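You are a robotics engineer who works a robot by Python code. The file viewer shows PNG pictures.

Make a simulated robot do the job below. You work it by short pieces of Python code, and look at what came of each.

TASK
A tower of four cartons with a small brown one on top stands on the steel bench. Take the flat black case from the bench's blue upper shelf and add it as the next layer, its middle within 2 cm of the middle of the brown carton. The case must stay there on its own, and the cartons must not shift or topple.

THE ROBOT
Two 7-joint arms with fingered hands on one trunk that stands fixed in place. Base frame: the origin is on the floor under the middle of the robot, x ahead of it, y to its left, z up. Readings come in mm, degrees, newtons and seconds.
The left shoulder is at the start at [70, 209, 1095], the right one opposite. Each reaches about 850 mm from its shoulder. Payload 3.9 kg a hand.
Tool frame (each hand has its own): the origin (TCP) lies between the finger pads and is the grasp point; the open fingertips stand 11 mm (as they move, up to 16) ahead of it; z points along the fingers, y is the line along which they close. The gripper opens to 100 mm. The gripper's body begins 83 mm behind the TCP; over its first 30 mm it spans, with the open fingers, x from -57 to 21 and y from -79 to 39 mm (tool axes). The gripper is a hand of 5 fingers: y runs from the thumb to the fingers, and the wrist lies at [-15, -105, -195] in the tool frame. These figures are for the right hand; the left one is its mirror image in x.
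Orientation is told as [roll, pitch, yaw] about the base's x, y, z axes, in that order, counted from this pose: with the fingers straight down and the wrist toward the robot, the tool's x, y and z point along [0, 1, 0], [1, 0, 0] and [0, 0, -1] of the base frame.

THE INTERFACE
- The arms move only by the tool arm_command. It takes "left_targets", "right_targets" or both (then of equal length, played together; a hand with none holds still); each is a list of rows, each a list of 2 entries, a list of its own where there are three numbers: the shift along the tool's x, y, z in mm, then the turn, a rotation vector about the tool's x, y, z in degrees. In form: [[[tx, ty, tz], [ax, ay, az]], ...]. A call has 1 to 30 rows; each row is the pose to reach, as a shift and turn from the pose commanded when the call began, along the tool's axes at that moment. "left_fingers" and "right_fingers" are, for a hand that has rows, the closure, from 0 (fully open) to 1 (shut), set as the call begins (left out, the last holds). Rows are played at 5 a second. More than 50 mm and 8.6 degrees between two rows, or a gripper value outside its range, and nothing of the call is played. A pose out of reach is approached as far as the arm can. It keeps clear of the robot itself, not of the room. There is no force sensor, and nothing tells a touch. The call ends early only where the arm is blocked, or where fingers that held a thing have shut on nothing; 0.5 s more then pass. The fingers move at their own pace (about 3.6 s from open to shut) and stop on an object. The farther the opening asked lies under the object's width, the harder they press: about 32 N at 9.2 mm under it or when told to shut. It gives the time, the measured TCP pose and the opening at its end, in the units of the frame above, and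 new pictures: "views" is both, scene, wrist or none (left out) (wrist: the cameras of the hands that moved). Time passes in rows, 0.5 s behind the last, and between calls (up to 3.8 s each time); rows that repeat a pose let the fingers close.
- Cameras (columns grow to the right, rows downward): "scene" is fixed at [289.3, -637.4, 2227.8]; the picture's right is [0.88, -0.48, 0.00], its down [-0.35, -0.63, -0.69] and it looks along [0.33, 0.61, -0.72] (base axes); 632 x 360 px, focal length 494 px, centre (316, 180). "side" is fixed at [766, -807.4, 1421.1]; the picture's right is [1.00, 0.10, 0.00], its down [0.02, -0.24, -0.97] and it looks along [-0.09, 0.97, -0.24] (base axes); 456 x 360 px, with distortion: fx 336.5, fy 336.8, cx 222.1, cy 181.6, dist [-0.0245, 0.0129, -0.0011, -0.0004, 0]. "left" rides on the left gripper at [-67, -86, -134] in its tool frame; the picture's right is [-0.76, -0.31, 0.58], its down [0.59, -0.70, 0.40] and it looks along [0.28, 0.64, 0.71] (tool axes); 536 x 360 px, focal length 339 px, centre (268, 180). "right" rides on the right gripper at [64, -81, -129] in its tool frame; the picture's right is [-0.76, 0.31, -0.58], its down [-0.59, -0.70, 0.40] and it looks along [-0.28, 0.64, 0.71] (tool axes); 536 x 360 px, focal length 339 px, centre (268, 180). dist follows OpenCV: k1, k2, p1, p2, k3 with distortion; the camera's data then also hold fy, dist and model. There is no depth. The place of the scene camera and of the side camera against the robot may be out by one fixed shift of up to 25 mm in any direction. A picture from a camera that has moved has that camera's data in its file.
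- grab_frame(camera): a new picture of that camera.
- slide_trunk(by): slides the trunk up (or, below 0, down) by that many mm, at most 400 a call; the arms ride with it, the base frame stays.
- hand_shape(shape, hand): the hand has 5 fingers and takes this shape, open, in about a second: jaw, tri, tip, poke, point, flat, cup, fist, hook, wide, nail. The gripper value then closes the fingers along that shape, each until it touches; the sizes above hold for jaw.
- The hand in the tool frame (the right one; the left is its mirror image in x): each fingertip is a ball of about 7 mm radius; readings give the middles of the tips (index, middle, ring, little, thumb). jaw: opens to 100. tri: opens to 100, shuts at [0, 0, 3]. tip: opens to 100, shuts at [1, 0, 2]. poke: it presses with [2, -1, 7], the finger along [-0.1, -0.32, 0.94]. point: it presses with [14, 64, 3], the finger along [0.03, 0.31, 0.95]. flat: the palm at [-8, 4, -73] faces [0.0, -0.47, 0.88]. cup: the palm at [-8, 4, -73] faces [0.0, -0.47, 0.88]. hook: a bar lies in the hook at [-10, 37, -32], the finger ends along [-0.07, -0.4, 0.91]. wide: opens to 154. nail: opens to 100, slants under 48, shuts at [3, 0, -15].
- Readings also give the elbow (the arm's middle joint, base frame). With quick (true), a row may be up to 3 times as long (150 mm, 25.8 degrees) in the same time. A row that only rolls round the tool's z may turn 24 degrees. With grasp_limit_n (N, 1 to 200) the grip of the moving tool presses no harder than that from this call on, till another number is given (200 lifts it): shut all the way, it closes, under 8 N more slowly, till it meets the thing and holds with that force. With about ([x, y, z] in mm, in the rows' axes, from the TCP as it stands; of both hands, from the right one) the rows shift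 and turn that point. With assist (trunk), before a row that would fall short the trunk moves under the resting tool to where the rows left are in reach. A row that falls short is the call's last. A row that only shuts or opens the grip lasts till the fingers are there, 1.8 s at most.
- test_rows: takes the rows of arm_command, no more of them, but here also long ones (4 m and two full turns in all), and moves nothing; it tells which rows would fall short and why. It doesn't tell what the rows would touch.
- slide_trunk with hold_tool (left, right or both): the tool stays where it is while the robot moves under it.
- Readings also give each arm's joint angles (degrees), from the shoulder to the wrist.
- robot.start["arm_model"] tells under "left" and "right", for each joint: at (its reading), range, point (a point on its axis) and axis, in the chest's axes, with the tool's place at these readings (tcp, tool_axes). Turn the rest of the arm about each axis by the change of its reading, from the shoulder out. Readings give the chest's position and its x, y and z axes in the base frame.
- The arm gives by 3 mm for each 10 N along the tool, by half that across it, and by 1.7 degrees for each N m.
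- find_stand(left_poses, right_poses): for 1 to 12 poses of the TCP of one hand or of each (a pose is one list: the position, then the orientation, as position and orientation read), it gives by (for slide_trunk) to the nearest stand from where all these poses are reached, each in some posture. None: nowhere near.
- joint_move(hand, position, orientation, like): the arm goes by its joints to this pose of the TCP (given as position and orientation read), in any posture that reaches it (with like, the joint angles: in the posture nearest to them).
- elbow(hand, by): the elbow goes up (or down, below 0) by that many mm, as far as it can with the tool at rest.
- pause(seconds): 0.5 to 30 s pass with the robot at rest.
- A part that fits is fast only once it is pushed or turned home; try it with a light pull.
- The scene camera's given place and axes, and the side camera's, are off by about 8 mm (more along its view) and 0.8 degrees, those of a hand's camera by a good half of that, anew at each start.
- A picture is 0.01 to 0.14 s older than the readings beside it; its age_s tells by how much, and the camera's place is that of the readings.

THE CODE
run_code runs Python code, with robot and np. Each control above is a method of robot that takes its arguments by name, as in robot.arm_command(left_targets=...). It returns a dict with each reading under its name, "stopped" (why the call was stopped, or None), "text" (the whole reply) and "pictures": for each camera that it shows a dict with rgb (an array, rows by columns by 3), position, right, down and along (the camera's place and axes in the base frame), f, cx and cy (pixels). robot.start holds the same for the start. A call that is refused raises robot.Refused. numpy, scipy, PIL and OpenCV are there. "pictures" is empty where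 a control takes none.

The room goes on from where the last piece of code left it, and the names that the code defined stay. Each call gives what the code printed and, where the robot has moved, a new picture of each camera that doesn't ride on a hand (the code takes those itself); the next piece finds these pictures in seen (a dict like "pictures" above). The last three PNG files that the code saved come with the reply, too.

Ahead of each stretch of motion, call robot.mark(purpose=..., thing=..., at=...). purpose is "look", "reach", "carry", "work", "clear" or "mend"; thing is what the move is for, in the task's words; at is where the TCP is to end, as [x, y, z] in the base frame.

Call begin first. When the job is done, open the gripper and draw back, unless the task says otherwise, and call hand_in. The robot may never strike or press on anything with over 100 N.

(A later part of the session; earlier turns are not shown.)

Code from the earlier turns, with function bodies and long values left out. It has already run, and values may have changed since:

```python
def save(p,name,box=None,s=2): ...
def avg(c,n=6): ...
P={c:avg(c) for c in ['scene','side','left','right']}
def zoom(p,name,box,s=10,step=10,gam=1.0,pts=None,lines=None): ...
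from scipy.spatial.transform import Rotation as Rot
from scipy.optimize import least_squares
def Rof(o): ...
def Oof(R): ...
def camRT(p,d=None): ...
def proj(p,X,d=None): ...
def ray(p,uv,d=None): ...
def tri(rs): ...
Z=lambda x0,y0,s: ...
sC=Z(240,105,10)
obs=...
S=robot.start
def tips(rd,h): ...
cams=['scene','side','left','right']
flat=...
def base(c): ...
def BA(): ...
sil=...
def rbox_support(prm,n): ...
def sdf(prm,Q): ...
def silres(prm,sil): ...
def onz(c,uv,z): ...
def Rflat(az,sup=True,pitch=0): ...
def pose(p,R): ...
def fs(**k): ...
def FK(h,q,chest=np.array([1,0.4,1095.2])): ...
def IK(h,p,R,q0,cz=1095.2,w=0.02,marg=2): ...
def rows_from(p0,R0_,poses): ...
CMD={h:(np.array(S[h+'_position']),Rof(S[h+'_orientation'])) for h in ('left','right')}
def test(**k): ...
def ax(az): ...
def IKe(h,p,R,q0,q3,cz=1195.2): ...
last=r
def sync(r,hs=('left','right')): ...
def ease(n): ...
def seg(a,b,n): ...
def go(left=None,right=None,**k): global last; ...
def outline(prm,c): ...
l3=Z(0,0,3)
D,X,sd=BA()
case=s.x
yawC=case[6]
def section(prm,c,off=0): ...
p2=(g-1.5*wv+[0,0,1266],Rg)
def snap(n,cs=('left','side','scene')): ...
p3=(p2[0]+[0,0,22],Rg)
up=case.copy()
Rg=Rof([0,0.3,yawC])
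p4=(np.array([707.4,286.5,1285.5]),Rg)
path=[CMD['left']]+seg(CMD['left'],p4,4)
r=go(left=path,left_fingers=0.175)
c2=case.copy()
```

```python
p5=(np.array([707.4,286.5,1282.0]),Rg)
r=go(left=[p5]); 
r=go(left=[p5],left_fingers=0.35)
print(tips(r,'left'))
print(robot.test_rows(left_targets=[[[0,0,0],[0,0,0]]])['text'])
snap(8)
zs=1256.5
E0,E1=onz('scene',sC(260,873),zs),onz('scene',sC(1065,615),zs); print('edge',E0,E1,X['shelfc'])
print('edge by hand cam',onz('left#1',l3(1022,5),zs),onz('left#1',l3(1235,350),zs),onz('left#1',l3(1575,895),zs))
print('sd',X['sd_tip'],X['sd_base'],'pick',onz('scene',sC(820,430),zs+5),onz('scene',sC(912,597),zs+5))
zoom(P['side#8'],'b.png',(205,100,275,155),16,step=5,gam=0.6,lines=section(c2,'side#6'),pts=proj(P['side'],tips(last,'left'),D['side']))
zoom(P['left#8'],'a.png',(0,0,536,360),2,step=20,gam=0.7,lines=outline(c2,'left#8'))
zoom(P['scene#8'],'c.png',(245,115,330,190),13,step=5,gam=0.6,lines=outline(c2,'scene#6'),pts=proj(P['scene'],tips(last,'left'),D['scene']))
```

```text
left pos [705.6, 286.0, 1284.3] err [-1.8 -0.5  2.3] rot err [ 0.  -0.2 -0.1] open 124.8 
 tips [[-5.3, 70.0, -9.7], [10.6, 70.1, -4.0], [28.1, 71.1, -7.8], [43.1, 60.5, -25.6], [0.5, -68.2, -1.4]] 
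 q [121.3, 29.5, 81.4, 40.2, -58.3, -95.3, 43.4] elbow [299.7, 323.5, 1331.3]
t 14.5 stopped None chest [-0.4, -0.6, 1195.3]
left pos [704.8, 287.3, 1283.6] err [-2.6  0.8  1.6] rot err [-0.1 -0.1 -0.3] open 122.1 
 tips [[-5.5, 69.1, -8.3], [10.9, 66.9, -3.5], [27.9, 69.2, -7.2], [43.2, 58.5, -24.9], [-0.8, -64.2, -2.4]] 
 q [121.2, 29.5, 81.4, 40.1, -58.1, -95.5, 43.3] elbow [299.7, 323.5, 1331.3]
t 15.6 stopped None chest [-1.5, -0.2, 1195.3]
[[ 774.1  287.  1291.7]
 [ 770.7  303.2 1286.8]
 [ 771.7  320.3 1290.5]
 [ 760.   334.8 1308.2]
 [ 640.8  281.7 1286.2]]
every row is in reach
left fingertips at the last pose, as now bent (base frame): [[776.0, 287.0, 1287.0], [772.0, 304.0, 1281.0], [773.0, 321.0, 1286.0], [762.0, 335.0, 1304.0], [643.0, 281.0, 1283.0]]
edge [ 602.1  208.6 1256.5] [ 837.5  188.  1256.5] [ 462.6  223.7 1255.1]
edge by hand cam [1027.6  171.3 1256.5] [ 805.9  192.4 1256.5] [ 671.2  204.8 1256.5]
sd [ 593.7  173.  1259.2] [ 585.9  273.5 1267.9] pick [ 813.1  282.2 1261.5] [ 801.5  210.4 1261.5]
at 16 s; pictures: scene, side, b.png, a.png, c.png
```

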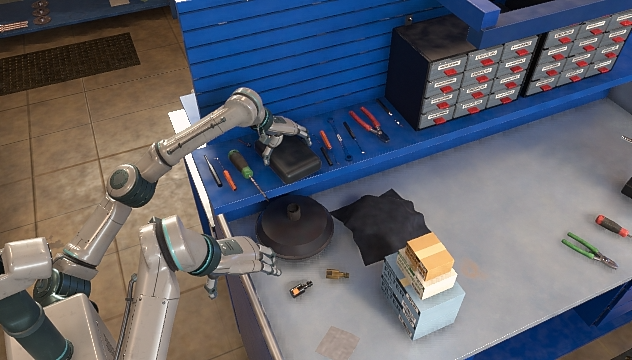

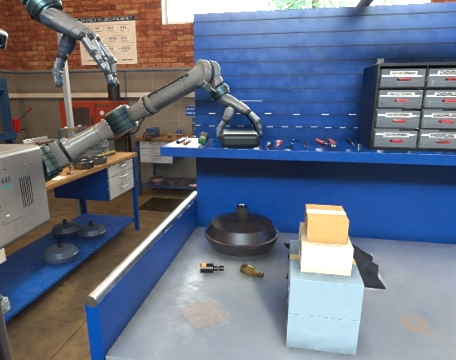

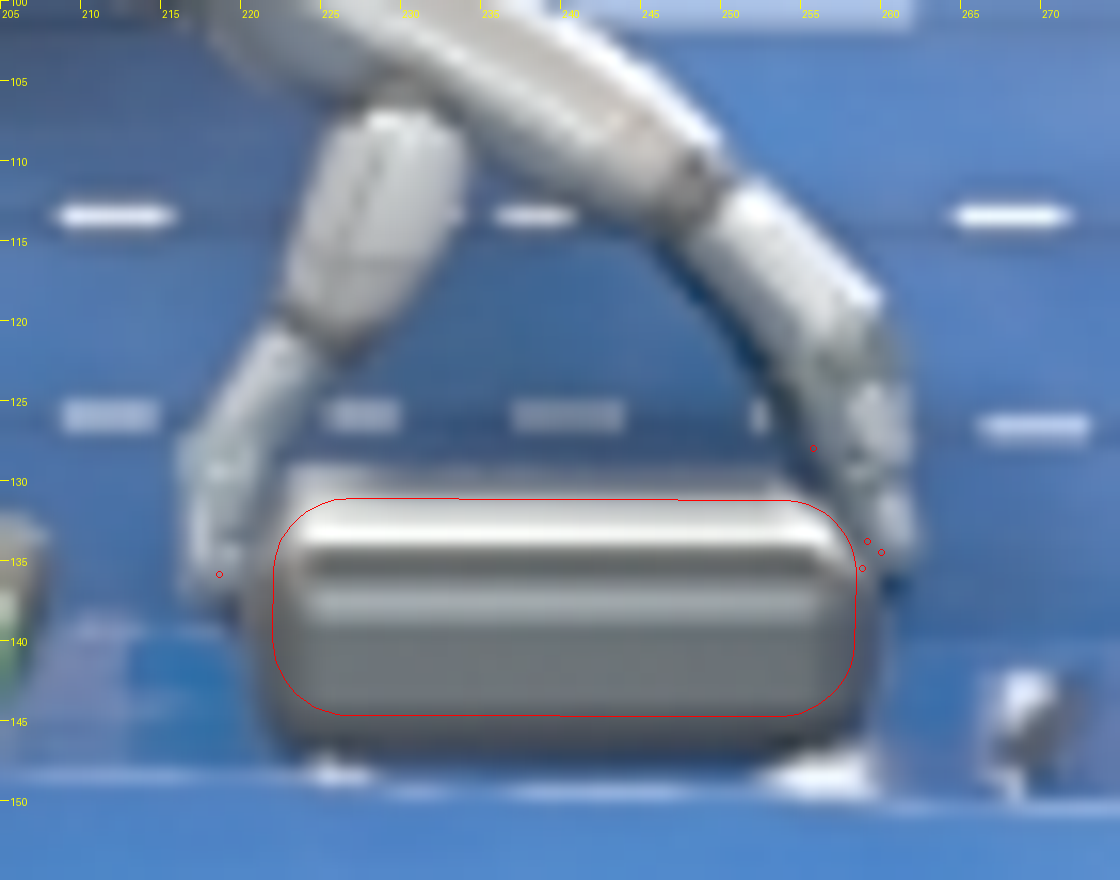

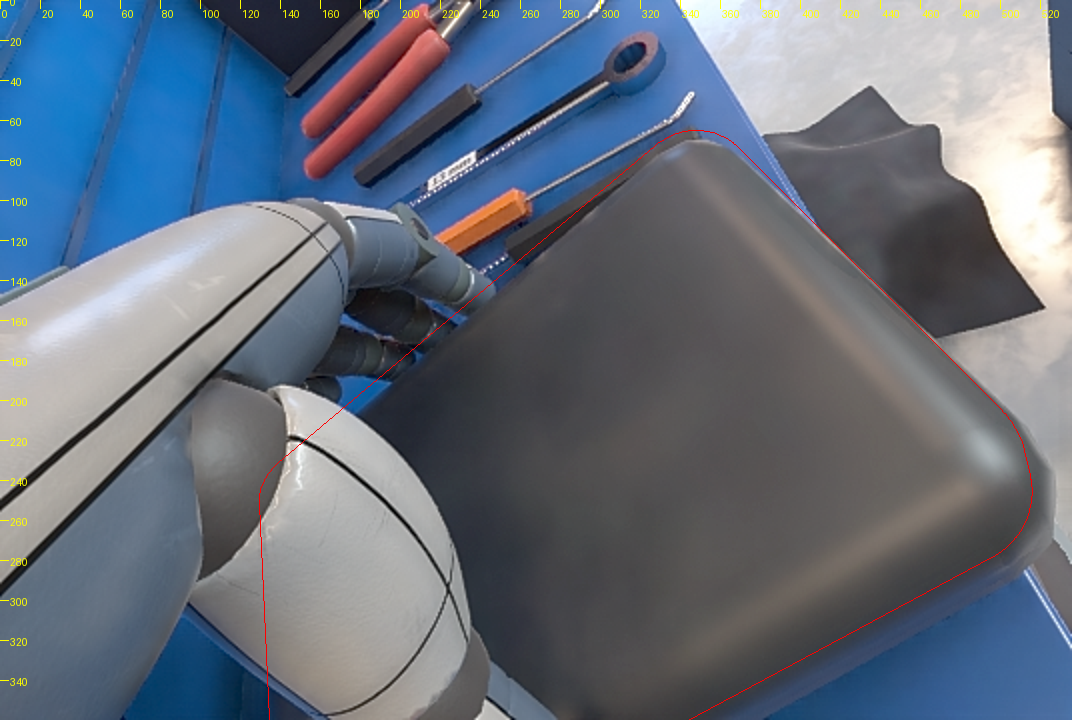

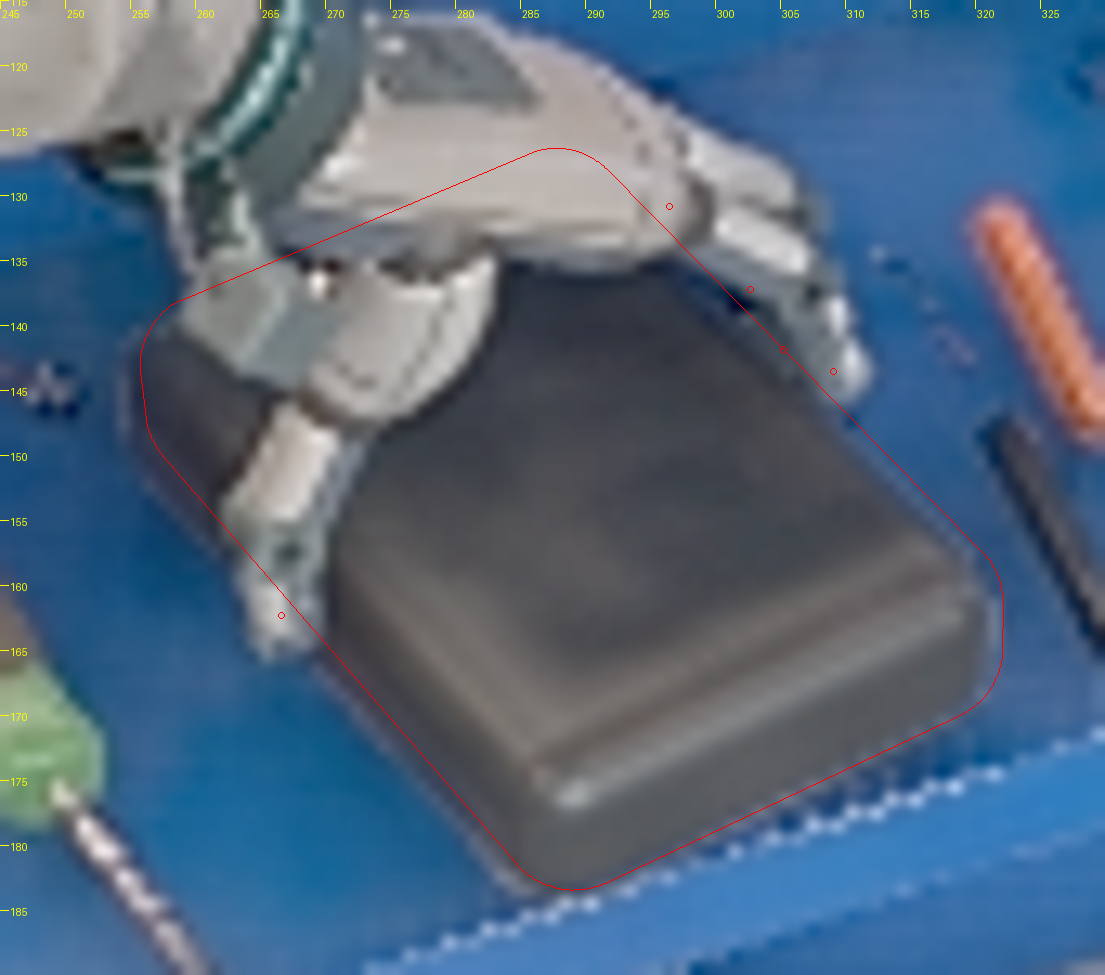

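```python
Cn=np.array([705,232,1279.5]); azn=70
qR=np.array(last['right_joint angles']); print(qR, last['right_position'],CMD['right'][0])
preR=(Cn-135*ax(azn),Rflat(azn)); grR=(Cn-64*ax(azn),Rflat(azn))
Bc=np.mean([X[k] for k in flat[0]],0); print(Bc)
plR=(Bc+[0,0,22]-64*ax(-5),Rflat(-5))
for nm,(p,R) in [('pre',preR),('gr',grR),('pl',plR)]:
    q,e,ok,pts=IKe('right',p,R,np.array([130,20,60,80,-60,-50,-120]),65); print(nm,p,q,round(e,1),ok,'elbow',pts[3],'wrist',pts[5],np.linalg.norm(pts[5]-pts[1]).round())
def rows_from(p0,R0_,poses):
    out=[]; prev=np.zeros(3)
    for p,R in poses:
        v=Rot.from_matrix(R0_.T@R).as_rotvec(degrees=True); n=np.linalg.norm(v)
        if n>1e-6:
            alt=v-360*v/n
            if np.linalg.norm(alt-prev)<np.linalg.norm(v-prev): v=alt
        prev=v
        out.append([[float(x) for x in R0_.T@(np.array(p,float)-p0)],[float(x) for x in v]])
    return out
print('turn',np.linalg.norm(Rot.from_matrix(CMD['right'][1].T@preR[1]).as_rotvec(degrees=True)))
mid=(np.array([660,70,1300.]),Rflat(55)); ab=(plR[0]+[0,0,50],plR[1])
full=seg(CMD['right'],preR,8)+[grR,(grR[0]+[0,0,20],grR[1]),mid]+seg(mid,ab,8)+[plR]
print(test(right=full))
lft=(np.array([705,230,1284.]),Rof([0,0.3,-20]))
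print(test(left=[lft]))
for p,R in seg(CMD['right'],preR,8): print(p,'wrist',p+R@[-15,-105,-195],'cam',p+R@[64,-81,-129])
```

```text
[ 169.6   35.2   63.7   84.2  -16.9 -112.5   74.2] [414.9, -119.3, 1437.7] [ 415.9 -119.3 1436.8]
[ 913.4 -108.3 1169.8]
pre [ 658.8  105.1 1279.5] [125.2  18.4  65.   65.7  -8.7 -56.9 154.9] 0.0 True elbow [ 308.6 -273.9 1347.3] wrist [ 578.   -72.9 1384.8] 558.0
gr [ 683.1  171.9 1279.5] [120.4   2.6  65.   45.8  -4.3 -61.2 155.2] 0.0 True elbow [ 326.5 -194.5 1330.9] wrist [ 602.2   -6.2 1384.8] 599.0
pl [ 849.6 -102.7 1191.8] [ 108.6    5.6   65.    38.2  -81.2  -57.6 -117.5] 0.0 True elbow [ 349.2 -209.9 1275.9] wrist [ 656.7  -70.6 1297. ] 610.0
turn 136.1166784687835
right hand would fall short: row 17, 18, 19, 20 (row 17: the arm would meet the robot's body; short by 37.0 mm and 10.0 degrees; another posture of the arm reaches the last pose; with assist the robot looks for a place from which the rows are in reach)
right fingertips at the last pose, as now bent (base frame): [[849.0, -108.0, 1137.0], [855.0, -91.0, 1135.0], [852.0, -74.0, 1136.0], [832.0, -57.0, 1140.0], [853.0, -102.0, 1250.0]]
every row is in reach
left fingertips at the last pose, as now bent (base frame): [[767.0, 202.0, 1290.0], [771.0, 218.0, 1284.0], [778.0, 234.0, 1289.0], [774.0, 251.0, 1307.0], [643.0, 252.0, 1285.0]]
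[ 432.3 -104.1 1426.2] wrist [ 341.3 -139.3 1625.5] cam [ 360.5  -54.  1566.3]
[ 460.7  -77.9 1407.8] wrist [ 388.  -132.  1610.4] cam [ 416.1  -41.9 1562.8]
[ 497.   -44.3 1384.3] wrist [ 442.4 -126.8 1583. ] cam [ 484.5  -36.1 1548.8]
[ 537.4   -7.1 1358.2] wrist [ 493.1 -122.7 1542.4] cam [ 552.5  -38.3 1519.7]
[ 577.7   30.2 1332. ] wrist [ 532.1 -115.2 1493.4] cam [ 608.1  -43.6 1476.7]
[ 614.    63.8 1308.5] wrist [ 557.5 -101.9 1445. ] cam [ 645.4  -45.7 1428.2]
[ 642.4   90.  1290.1] wrist [ 571.6  -85.3 1406.5] cam [ 666.1  -42.5 1385.9]
[ 658.8  105.1 1279.5] wrist [ 578.   -73.  1384.5] cam [ 674.8  -38.  1360.5]
at 16 s; pictures: scene, side
```

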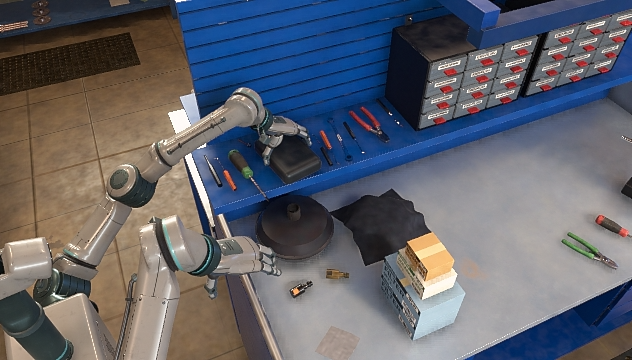

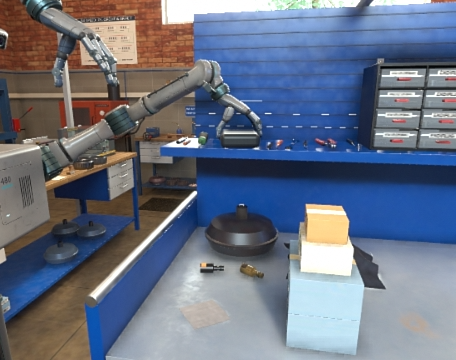

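```python
lft=(np.array([704.5,231.5,1284.]),Rof([0,0.3,-20]))
robot.mark(purpose='carry',thing='flat black case',at=[704,231,1284])
r=go(left=seg(CMD['left'],lft,8))
print(tips(r,'left'))
snap(9)
c3=case.copy(); c3[0:2]=[706,232]; c3[6]=-20
zoom(P['side#9'],'b.png',(190,95,280,165),12,step=5,gam=0.6,lines=outline(c3,'side#6'),pts=proj(P['side'],tips(last,'left'),D['side']))
zoom(P['left#9'],'a.png',(0,0,536,360),2,step=20,gam=0.7,lines=outline(c3,'left#9'))
zoom(P['scene#9'],'c.png',(230,120,340,215),10,step=5,gam=0.6,lines=outline(c3,'scene#6'),pts=proj(P['scene'],tips(last,'left'),D['scene']))
```

```text
left pos [702.3, 233.0, 1283.5] err [-2.2  1.5 -0.5] rot err [-0.3  0.6  0.2] open 122.2 
 tips [[-5.5, 69.1, -8.3], [10.9, 66.9, -3.5], [27.1, 69.3, -6.8], [43.2, 58.5, -24.9], [0.1, -63.4, 0.3]] 
 q [118.3, 24.6, 88.0, 32.8, -47.5, -97.6, 20.4] elbow [309.7, 302.5, 1324.9]
t 17.6 stopped None chest [0.6, -0.1, 1193.3]
[[ 765.6  204.4 1290.9]
 [ 769.   220.6 1286. ]
 [ 776.8  235.  1289.1]
 [ 772.4  253.9 1307.2]
 [ 642.7  254.6 1284.1]]
at 18 s; pictures: scene, side, b.png, a.png, c.png
```

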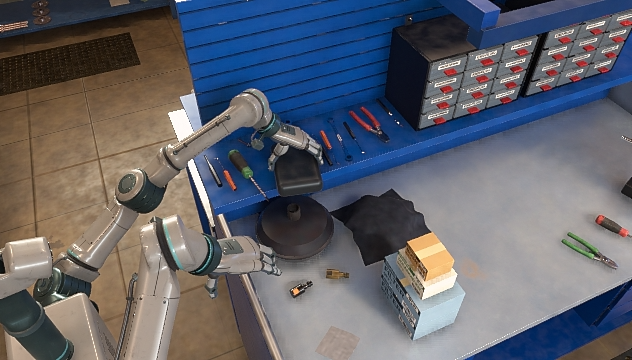

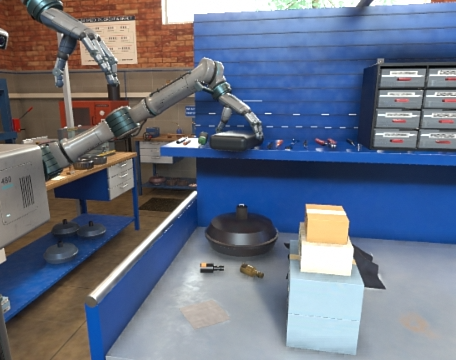

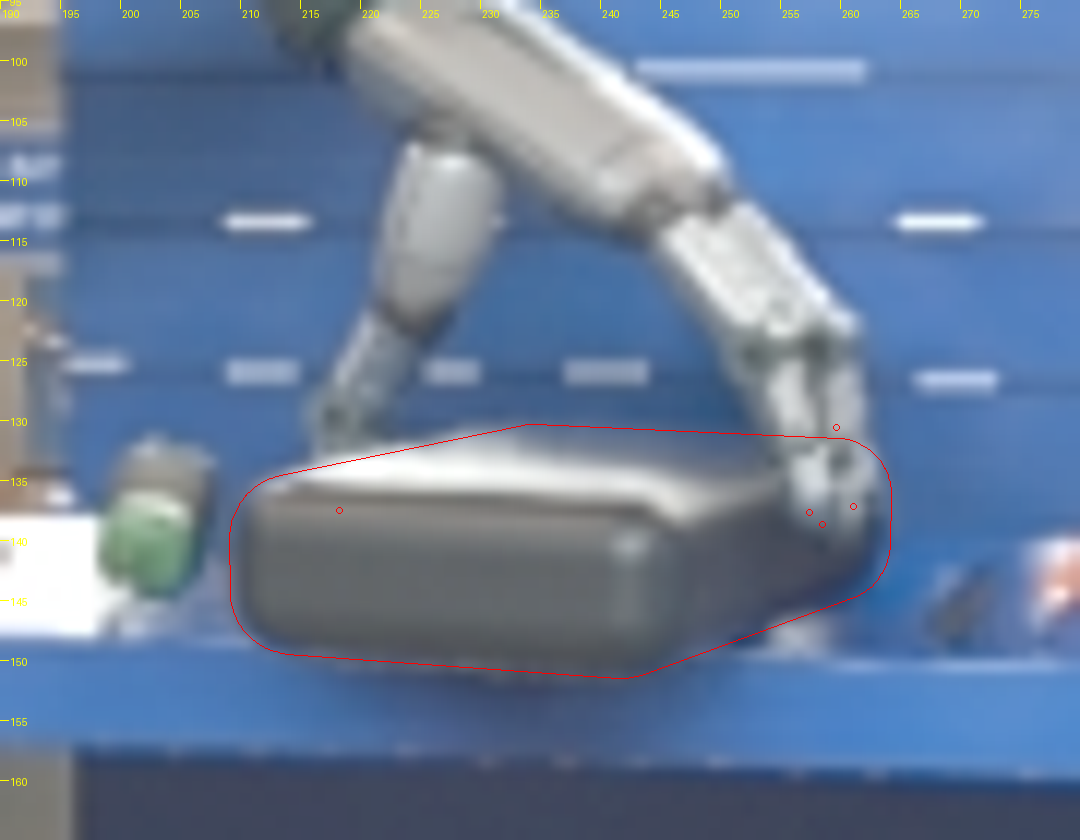

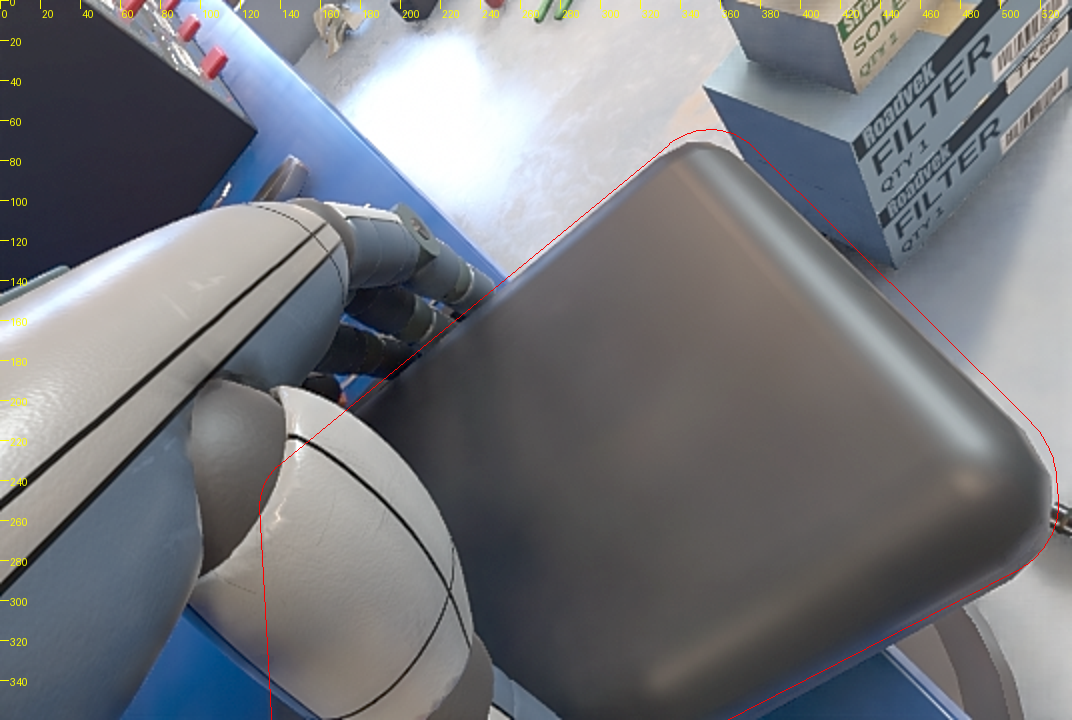

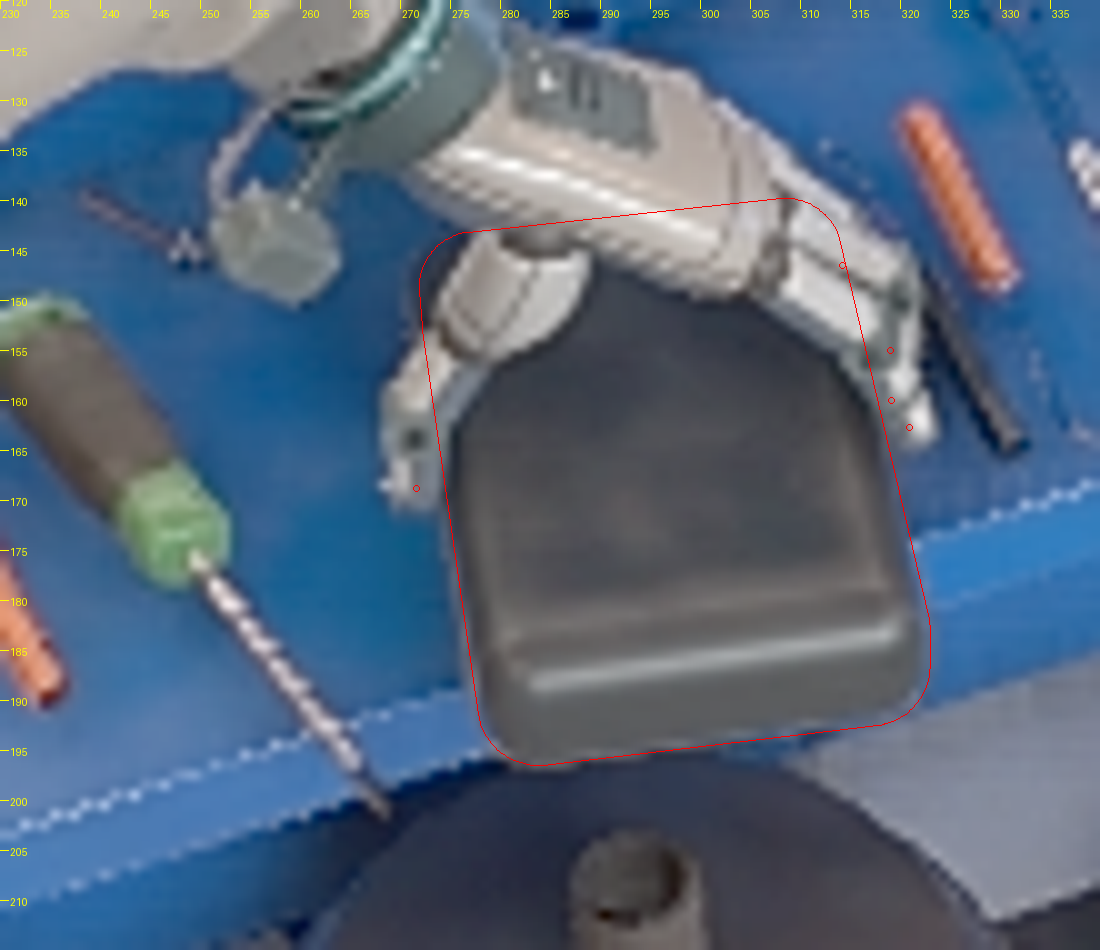

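```python
l9=Z(0,0,2); d9=Z(190,95,12); s9=Z(230,120,10)
for k,q in [('bl_FL',(702,86)),('bl_NL',(852,143)),('whb_NL',(856,94))]:
    print(k,proj(P['left#9'],X[k],D['left'])*2,q); obs[k]['left#9']=l9(*q)
D,X,sd=BA()
for c in cams: print(c,np.round(D[c],2).tolist())
Bc=np.mean([X[k] for k in flat[0]],0); print(Bc,X['shelfc'],X['pap1'])
sil9={'scene#9':[s9(*q) for q in [(443,480),(458,580),(478,700),(492,745),(535,766),(700,748),(870,726),(912,708),(927,670),(920,610),(895,510),(877,440),(422,265)]],
'side#9':[d9(*q) for q in [(236,560),(240,515),(280,477),(245,625),(290,652),(450,665),(620,676),(720,645),(820,612),(875,580),(520,430),(700,436)]],
'left#9':[l9(*q) for q in [(360,410),(450,333),(550,250),(660,157),(695,142),(730,153),(800,218),(900,313),(1020,428),(1050,490),(1047,535),(1015,577),(900,637),(750,713)]]}
def both(p):
    a=p[:8]; b=a.copy(); b[0],b[1],b[6]=p[8:11]
    return a,b
s=least_squares(lambda p:np.r_[silres(both(p)[0],sil)/0.6,silres(both(p)[1],sil9)/0.6,(p[2]-1256.5)/1.5],np.r_[case,706,233,-20],loss='soft_l1')
case,c3=both(s.x); print(case,c3); print(silres(c3,sil9))
Cn=np.array([c3[0],c3[1],c3[2]+c3[5]/2]); azn=c3[6]+90
q0=np.array(last['right_joint angles'])
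for nm,(p,R) in [('far',(Cn-215*ax(azn),Rflat(azn,False))),('pre',(Cn-135*ax(azn),Rflat(azn,False))),('gr',(Cn-64*ax(azn),Rflat(azn,False))),('pl',(Bc+[0,0,22]-64*ax(-5),Rflat(-5,False)))]:
  for q3 in (40,65):
    q,e,ok,pts=IKe('right',p,R,np.array([100,20,60,80,-70,70,-50]),q3); print(nm,p,q,round(e,1),ok,'elbow',pts[3],'wrist',pts[5],np.linalg.norm(pts[5]-pts[1]).round())
    if nm=='far': qf=q
ch=np.array([0,0,1195.])
for u in np.linspace(0,1,11):
    t,R,pts=FK('right',q0+(qf-q0)*u,ch); print(round(u,1),t,'fing',t+R@[-11,57,4],'thumb',t+R@[0,-58,3],'cam',t+R@[64,-81,-129],'wrist',pts[5],'elb',pts[3])
```

```text
bl_FL [703.3  85.6] (702, 86)
bl_NL [853.  141.4] (852, 143)
whb_NL [858.9  94.7] (856, 94)
scene [-5.6, 0.72, 17.04, 0.25, 0.26, 0.31]
side [-3.51, 15.6, 3.9, 0.13, -0.3, -0.14]
left [-0.83, -1.08, 4.56, 0.45, -0.32, -0.29]
right [-2.46, 1.28, -19.32, 0.18, 0.24, -0.28]
[ 914.9 -108.6 1169.1] [ 462.9  223.7 1254.7] [661.9 -45.9 898.4]
[ 719.5  289.8 1256.9  118.5  179.8   43.     4.5   14.9] [ 705.3  235.5 1256.9  118.5  179.8   43.   -18.6   14.9]
[-0.8 -0.6 -0.4 -0.   0.3  0.7  0.8  0.7  0.2 -0.4 -0.2 -0.1 -1.4 -0.5 -0.4  0.2 -0.4 -0.2  0.  -0.1  0.   0.5  0.5 -0.3 -0.2 -0.3  0.2 -0.5 -0.4
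  0.2 -0.9 -0.4  0.1  0.3  0.3 -0.1  0.8 -0.1 -2. ]
far [ 636.7   31.7 1278.4] [ 119.2   24.4   40.    79.1 -108.9   86.3    9.9] 0.0 True elbow [ 318.  -309.9 1307.4] wrist [ 588.7 -157.9 1173.3] 521.0
far [ 636.7   31.7 1278.4] [ 104.4   34.4   65.    79.1 -122.6   68.8   17.1] 0.0 True elbow [ 319.2 -348.8 1246. ] wrist [ 588.7 -157.9 1173.3] 521.0
pre [ 662.2  107.5 1278.4] [ 114.9   10.    40.    65.6 -100.2   84.5   11.4] 0.0 True elbow [ 341.  -239.6 1295.4] wrist [ 614.2  -82.1 1173.3] 558.0
pre [ 662.2  107.5 1278.4] [ 102.3   19.4   65.    65.6 -117.2   68.1   16.5] 0.0 True elbow [ 347.9 -278.7 1242.7] wrist [ 614.2  -82.1 1173.3] 558.0
gr [ 684.9  174.8 1278.4] [107.7  -3.3  40.   46.2 -95.   79.3  18. ] 0.0 True elbow [ 350.8 -172.5 1260.9] wrist [ 636.9  -14.8 1173.3] 598.0
gr [ 684.9  174.8 1278.4] [  98.6    3.7   65.    46.2 -116.1   67.1   21.2] 0.0 True elbow [ 358.9 -199.9 1226.3] wrist [ 636.9  -14.8 1173.3] 598.0
pl [ 851.2 -103.  1191.1] [ 97.1   4.5  40.   42.5 -43.   80.  -51.6] 0.0 True elbow [ 360.4 -211.8 1208.2] wrist [ 655.6 -101.  1086. ] 604.0
pl [ 851.2 -103.  1191.1] [ 89.   10.6  65.   42.5 -62.2  74.6 -57.8] 0.0 True elbow [ 358.9 -234.9 1177.9] wrist [ 655.6 -101.  1086. ] 604.0
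0.0 [ 416.2 -119.8 1437.6] fing [ 474.  -124.4 1433.6] thumb [ 358.5 -126.2 1434.6] cam [ 328.6  -65.1 1566.6] wrist [ 313.2 -146.3 1632.6] elb [ 128.1 -353.1 1439.3]
0.1 [ 478.   -90.4 1424.6] fing [ 536.1  -93.3 1424.7] thumb [ 421.   -97.3 1416. ] cam [ 379.1  -57.1 1552.7] wrist [ 361.  -147.5 1604.5] elb [ 155.5 -352.7 1431.3]
0.2 [ 539.1  -65.6 1414.4] fing [ 597.   -66.9 1420.8] thumb [ 483.8  -73.  1398.6] cam [ 425.4  -51.9 1533.5] wrist [ 405.6 -148.6 1571.3] elb [ 181.8 -352.3 1420.3]
0.3 [ 595.1  -45.  1405.8] fing [ 651.6  -44.6 1420. ] thumb [ 542.9  -52.8 1381.6] cam [ 465.7  -48.8 1508.4] wrist [ 446.4 -149.8 1533.1] elb [ 206.8 -351.9 1406.4]
0.4 [ 642.   -27.3 1397.2] fing [ 695.4  -25.2 1420.2] thumb [ 594.7  -35.7 1364.6] cam [ 499.   -47.3 1477.5] wrist [ 482.9 -151.  1490.6] elb [ 230.  -351.5 1389.7]
0.5 [ 676.5  -11.3 1387.2] fing [ 725.1   -7.4 1419. ] thumb [ 636.   -20.2 1346.6] cam [ 524.3  -46.9 1440.8] wrist [ 514.5 -152.1 1444.1] elb [ 251.1 -351.1 1370.5]
0.6 [ 696.6    3.7 1374.3] fing [ 738.8    9.1 1414.1] thumb [ 664.4   -5.5 1326.9] cam [ 541.5  -47.7 1398.7] wrist [ 540.9 -153.3 1394.2] elb [ 270.  -350.8 1349. ]
0.7 [ 701.5   17.2 1357.1] fing [ 735.8   23.5 1403.7] thumb [ 678.5    8.7 1304.5] cam [ 550.6  -49.9 1352.1] wrist [ 561.6 -154.6 1341.5] elb [ 286.4 -350.4 1325.5]
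0.8 [ 691.5   27.9 1335.2] fing [ 717.5   33.9 1386.9] thumb [ 677.8   21.2 1279.1] cam [ 551.9  -54.1 1302. ] wrist [ 576.5 -155.8 1286.6] elb [ 300.  -350.  1300.2]
0.9 [ 668.5   33.4 1308.5] fing [ 686.6   37.5 1363.7] thumb [ 663.2   30.5 1250.8] cam [ 546.1  -60.8 1249.9] wrist [ 585.2 -157.  1230.2] elb [ 310.6 -349.6 1273.5]
1.0 [ 635.7   31.3 1278.2] fing [ 647.4   31.6 1335.2] thumb [ 636.7   34.2 1220.2] cam [ 533.9  -70.5 1197.2] wrist [ 587.7 -158.3 1173.1] elb [ 318.2 -349.2 1245.8]
at 18 s; pictures: none, as the robot has not moved
```

```python
Rr=Rflat(azn,False); gR=Cn-65*ax(azn)+3*ax(azn+90)
robot.mark(purpose='reach',thing='flat black case',at=[float(v) for v in gR])
pf=gR-105*ax(azn); Rf=Rflat(azn,False,-2)
q,e,ok,pts=IKe('right',pf,Rf,qf,60); print(q,e,Oof(Rf),np.abs(Rof(Oof(Rf))-Rf).max())
r=robot.joint_move(hand='right',position=[float(v) for v in pf],orientation=[float(v) for v in Oof(Rf)],like=[float(v) for v in q]); last=r
print(r['text'])
print(Rot.from_matrix(Rof(r['right_orientation'])@Rf.T).as_rotvec(degrees=True),np.array(r['right_position'])-pf)
CMD['right']=(pf,Rf)
snap(10,('right','side','scene'))
zoom(P['right#10'],'a.png',(0,0,536,360),3,step=20,gam=0.7,lines=outline(c3,'right#10'))
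```

```text
[ 107.4   25.8   60.    73.9 -116.1   68.9   16. ] 3.8504742855442825e-13 [  0.  -88.   71.4] 2.220446049250313e-16
Traceback (most recent call last):
  File "code28", line 6, in <module>
    r=robot.joint_move(hand='right',position=[float(v) for v in pf],orientation=[float(v) for v in Oof(Rf)],like=[float(v) for v in q]); last=r
Refused: it found no way there; nothing moved
at 18 s; pictures: scene, side
```

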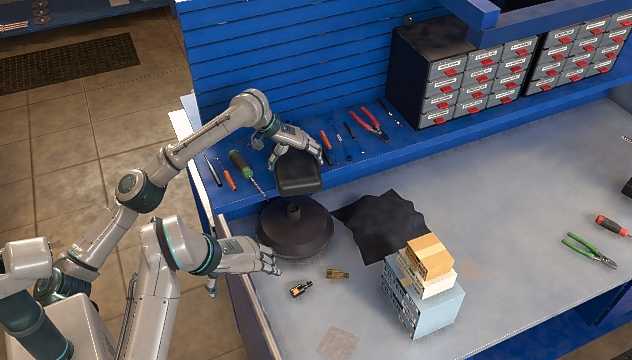

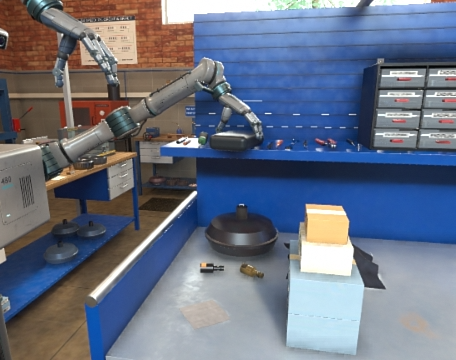

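```python
def jpath(q0,q1,pose0,pose1,us):
    out=[]
    t0,Ra,_=FK('right',q0,ch); t1,Rb,_=FK('right',q1,ch)
    for u in us:
        t,R,_=FK('right',q0+(q1-q0)*u,ch)
        dr=(1-u)*Rot.from_matrix(pose0[1]@Ra.T).as_rotvec()+u*Rot.from_matrix(pose1[1]@Rb.T).as_rotvec()
        out.append((t+(1-u)*(pose0[0]-t0)+u*(pose1[0]-t1),(Rot.from_rotvec(dr)*Rot.from_matrix(R)).as_matrix()))
    return out
jp=jpath(q0,q,CMD['right'],(pf,Rf),np.arange(1,19)/18)
plR=(Bc+[0,0,22]-65*ax(-5),Rflat(-5,False))
mid=(np.array([660,70,1300.]),Rflat(55,False)); ab=(plR[0]+[0,0,50],plR[1])
tail=[(gR,Rr),(gR+[0,0,20],Rr),mid]+seg(mid,ab,6)+[plR]
print(test(right=jp+tail))
Ps=[CMD['right']]+jp
print([round(float(np.linalg.norm(Rot.from_matrix(a[1].T@b[1]).as_rotvec(degrees=True))),1) for a,b in zip(Ps,Ps[1:])])
a0=CMD['right'][0]; dd=(pf-a0)/np.linalg.norm(pf-a0)
print([round(float(np.linalg.norm(np.cross(p-a0,dd)))) for p,R in jp])
print(fs(right_poses=[pose(pf,Rf)]))
```

```text
every row is in reach
right fingertips at the last pose, as now bent (base frame): [[851.0, -96.0, 1247.0], [853.0, -113.0, 1249.0], [848.0, -130.0, 1249.0], [826.0, -143.0, 1245.0], [853.0, -102.0, 1134.0]]
[5.3, 5.3, 5.4, 5.5, 5.6, 5.8, 5.9, 6.1, 6.2, 6.3, 6.4, 6.5, 6.5, 6.5, 6.5, 6.5, 6.4, 6.4]
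[14, 28, 44, 60, 75, 88, 99, 108, 114, 116, 114, 108, 98, 84, 67, 47, 24, 0]
by: 0.0
at 18 s; pictures: scene, side
```

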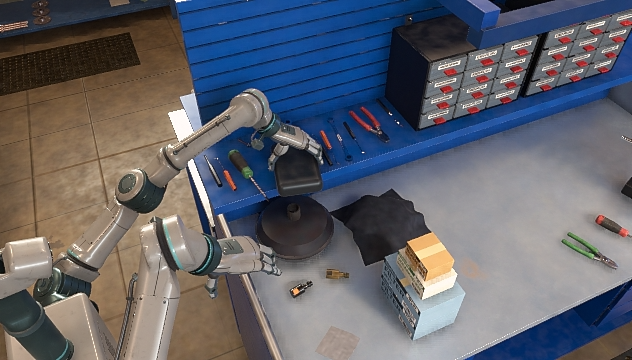

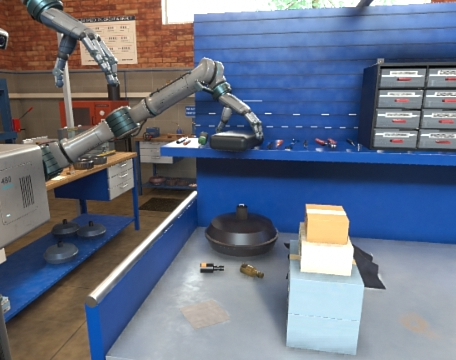

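```python
us=np.r_[0.025,np.arange(1,18)/18,0.98,1.0]
jp=jpath(q0,q,CMD['right'],(pf,Rf),us)
t=test(right=jp+tail); print(t); print(np.array([p for p,R in jp]).max(0))
if t.startswith('every row'):
    r=go(right=jp)
    snap(10,('right','side','scene'))
    zoom(P['right#10'],'a.png',(0,0,536,360),3,step=20,gam=0.7,lines=outline(c3,'right#10'),pts=proj(P['right#10'],tips(r,'right'),D['right']))
    zoom(P['side#10'],'b.png',(150,95,290,215),8,step=10,gam=0.7,pts=proj(P['side'],tips(r,'right'),D['side']))
```

```text
every row is in reach
right fingertips at the last pose, as now bent (base frame): [[851.0, -96.0, 1247.0], [853.0, -113.0, 1249.0], [848.0, -130.0, 1249.0], [826.0, -143.0, 1245.0], [853.0, -102.0, 1134.0]]
[ 708.2   75.4 1433.4]
right pos [647.5, 75.8, 1280.3] err [-0.7  0.5  1.9] rot err [-0.1  0.1  0. ] open 99.8 
 tips [[6.7, 55.4, 0.8], [-11.1, 56.5, 4.3], [-27.6, 56.6, 0.4], [-43.6, 54.2, -20.9], [-1.0, -58.6, 2.7]] 
 q [98.0, 29.2, 75.3, 73.9, -126.1, 59.5, 21.2] elbow [333.4, -323.4, 1224.6]
t 22.0 stopped None chest [0.2, 0.3, 1197.1]
at 22 s; pictures: scene, side, a.png, b.png
```

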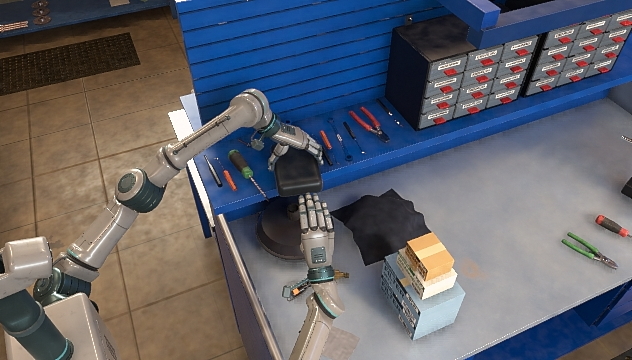

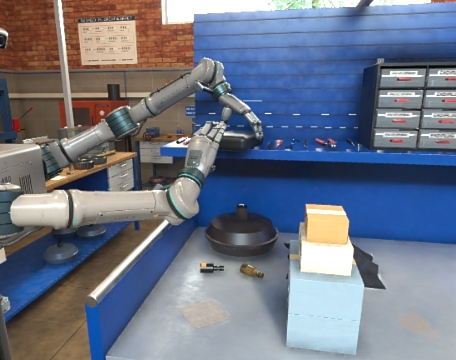

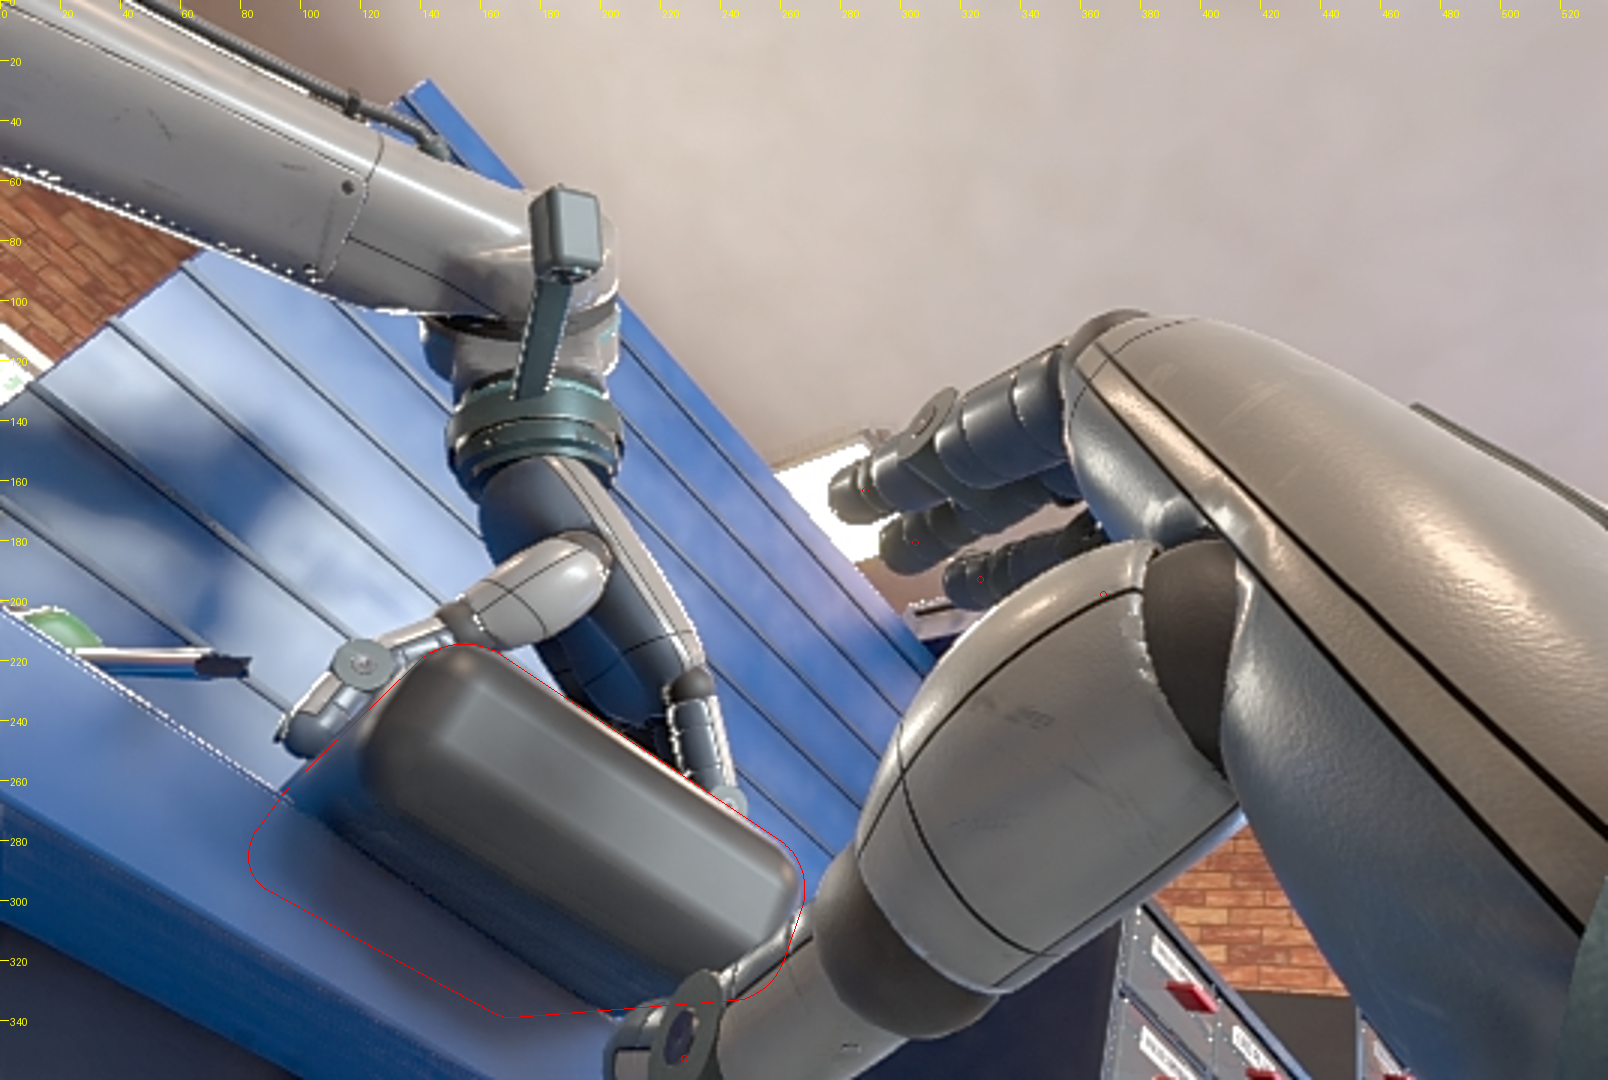

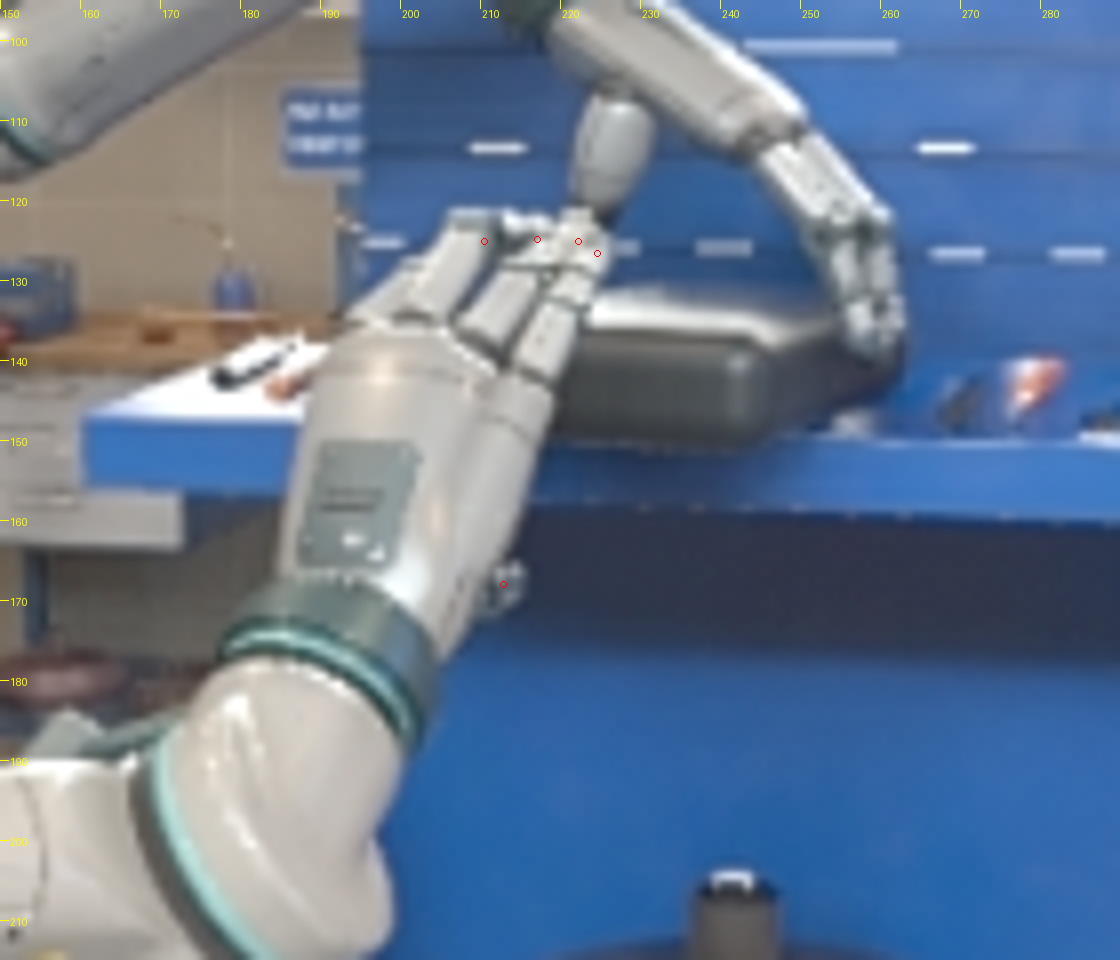

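```python
gR[2]=1278.0
path=seg(CMD['right'],(gR,Rr),6)
print(test(right=path))
r=go(right=path,right_fingers=0.28)
if r['stopped'] is None:
    r=go(right=[(gR,Rr)],right_fingers=0.8)
print(tips(r,'right'))
print(robot.test_rows(right_targets=[[[0,0,0],[0,0,0]]])['text'])
snap(11,('right','side','scene','left'))
zoom(P['right#11'],'a.png',(0,0,536,360),2,step=20,gam=0.7,lines=outline(c3,'right#11'),pts=proj(P['right#11'],tips(r,'right'),D['right']))
zoom(P['left#11'],'b.png',(0,0,536,360),2,step=20,gam=0.7,lines=outline(c3,'left#11'),pts=proj(P['left#11'],tips(r,'right'),D['left']))
```

```text
every row is in reach
right fingertips at the last pose, as now bent (base frame): [[675.0, 177.0, 1334.0], [693.0, 176.0, 1336.0], [708.0, 166.0, 1336.0], [715.0, 142.0, 1333.0], [682.0, 178.0, 1221.0]]
right pos [679.4, 174.8, 1281.9] err [-2.3 -0.   3.9] rot err [ 0.2 -0.2  0.3] open 70.9 
 tips [[6.1, 42.9, 3.2], [-11.1, 43.6, 3.9], [-26.8, 44.5, 0.7], [-42.8, 43.8, -16.4], [-0.5, -42.3, 3.9]] 
 q [94.2, 5.9, 76.1, 47.7, -125.6, 62.1, 23.3] elbow [360.7, -212.1, 1208.5]
t 23.7 stopped None chest [-0.1, -0.2, 1194.6]
right pos [678.6, 173.9, 1282.5] err [-3.1 -0.9  4.5] rot err [ 0.1 -0.4  0.2] open 30.3 
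 tips [[7.1, 21.9, 4.3], [-9.9, 21.5, 3.7], [-26.8, 23.0, 0.4], [-42.8, 22.5, -11.5], [0.9, -30.6, 2.7]] 
 q [94.3, 5.9, 76.0, 47.4, -125.8, 62.1, 23.3] elbow [358.6, -210.1, 1214.4]
t 25.2 stopped None chest [-0.3, -0.6, 1194.6]
[[ 673.1  180.2 1304.4]
 [ 689.   174.3 1304.1]
 [ 704.   165.8 1305.7]
 [ 715.4  149.4 1305.2]
 [ 678.8  176.8 1251.9]]
every row is in reach
right fingertips at the last pose, as now bent (base frame): [[676.0, 181.0, 1301.0], [692.0, 176.0, 1301.0], [707.0, 167.0, 1302.0], [718.0, 151.0, 1301.0], [681.0, 179.0, 1248.0]]
at 25 s; pictures: scene, side, a.png, b.png
```

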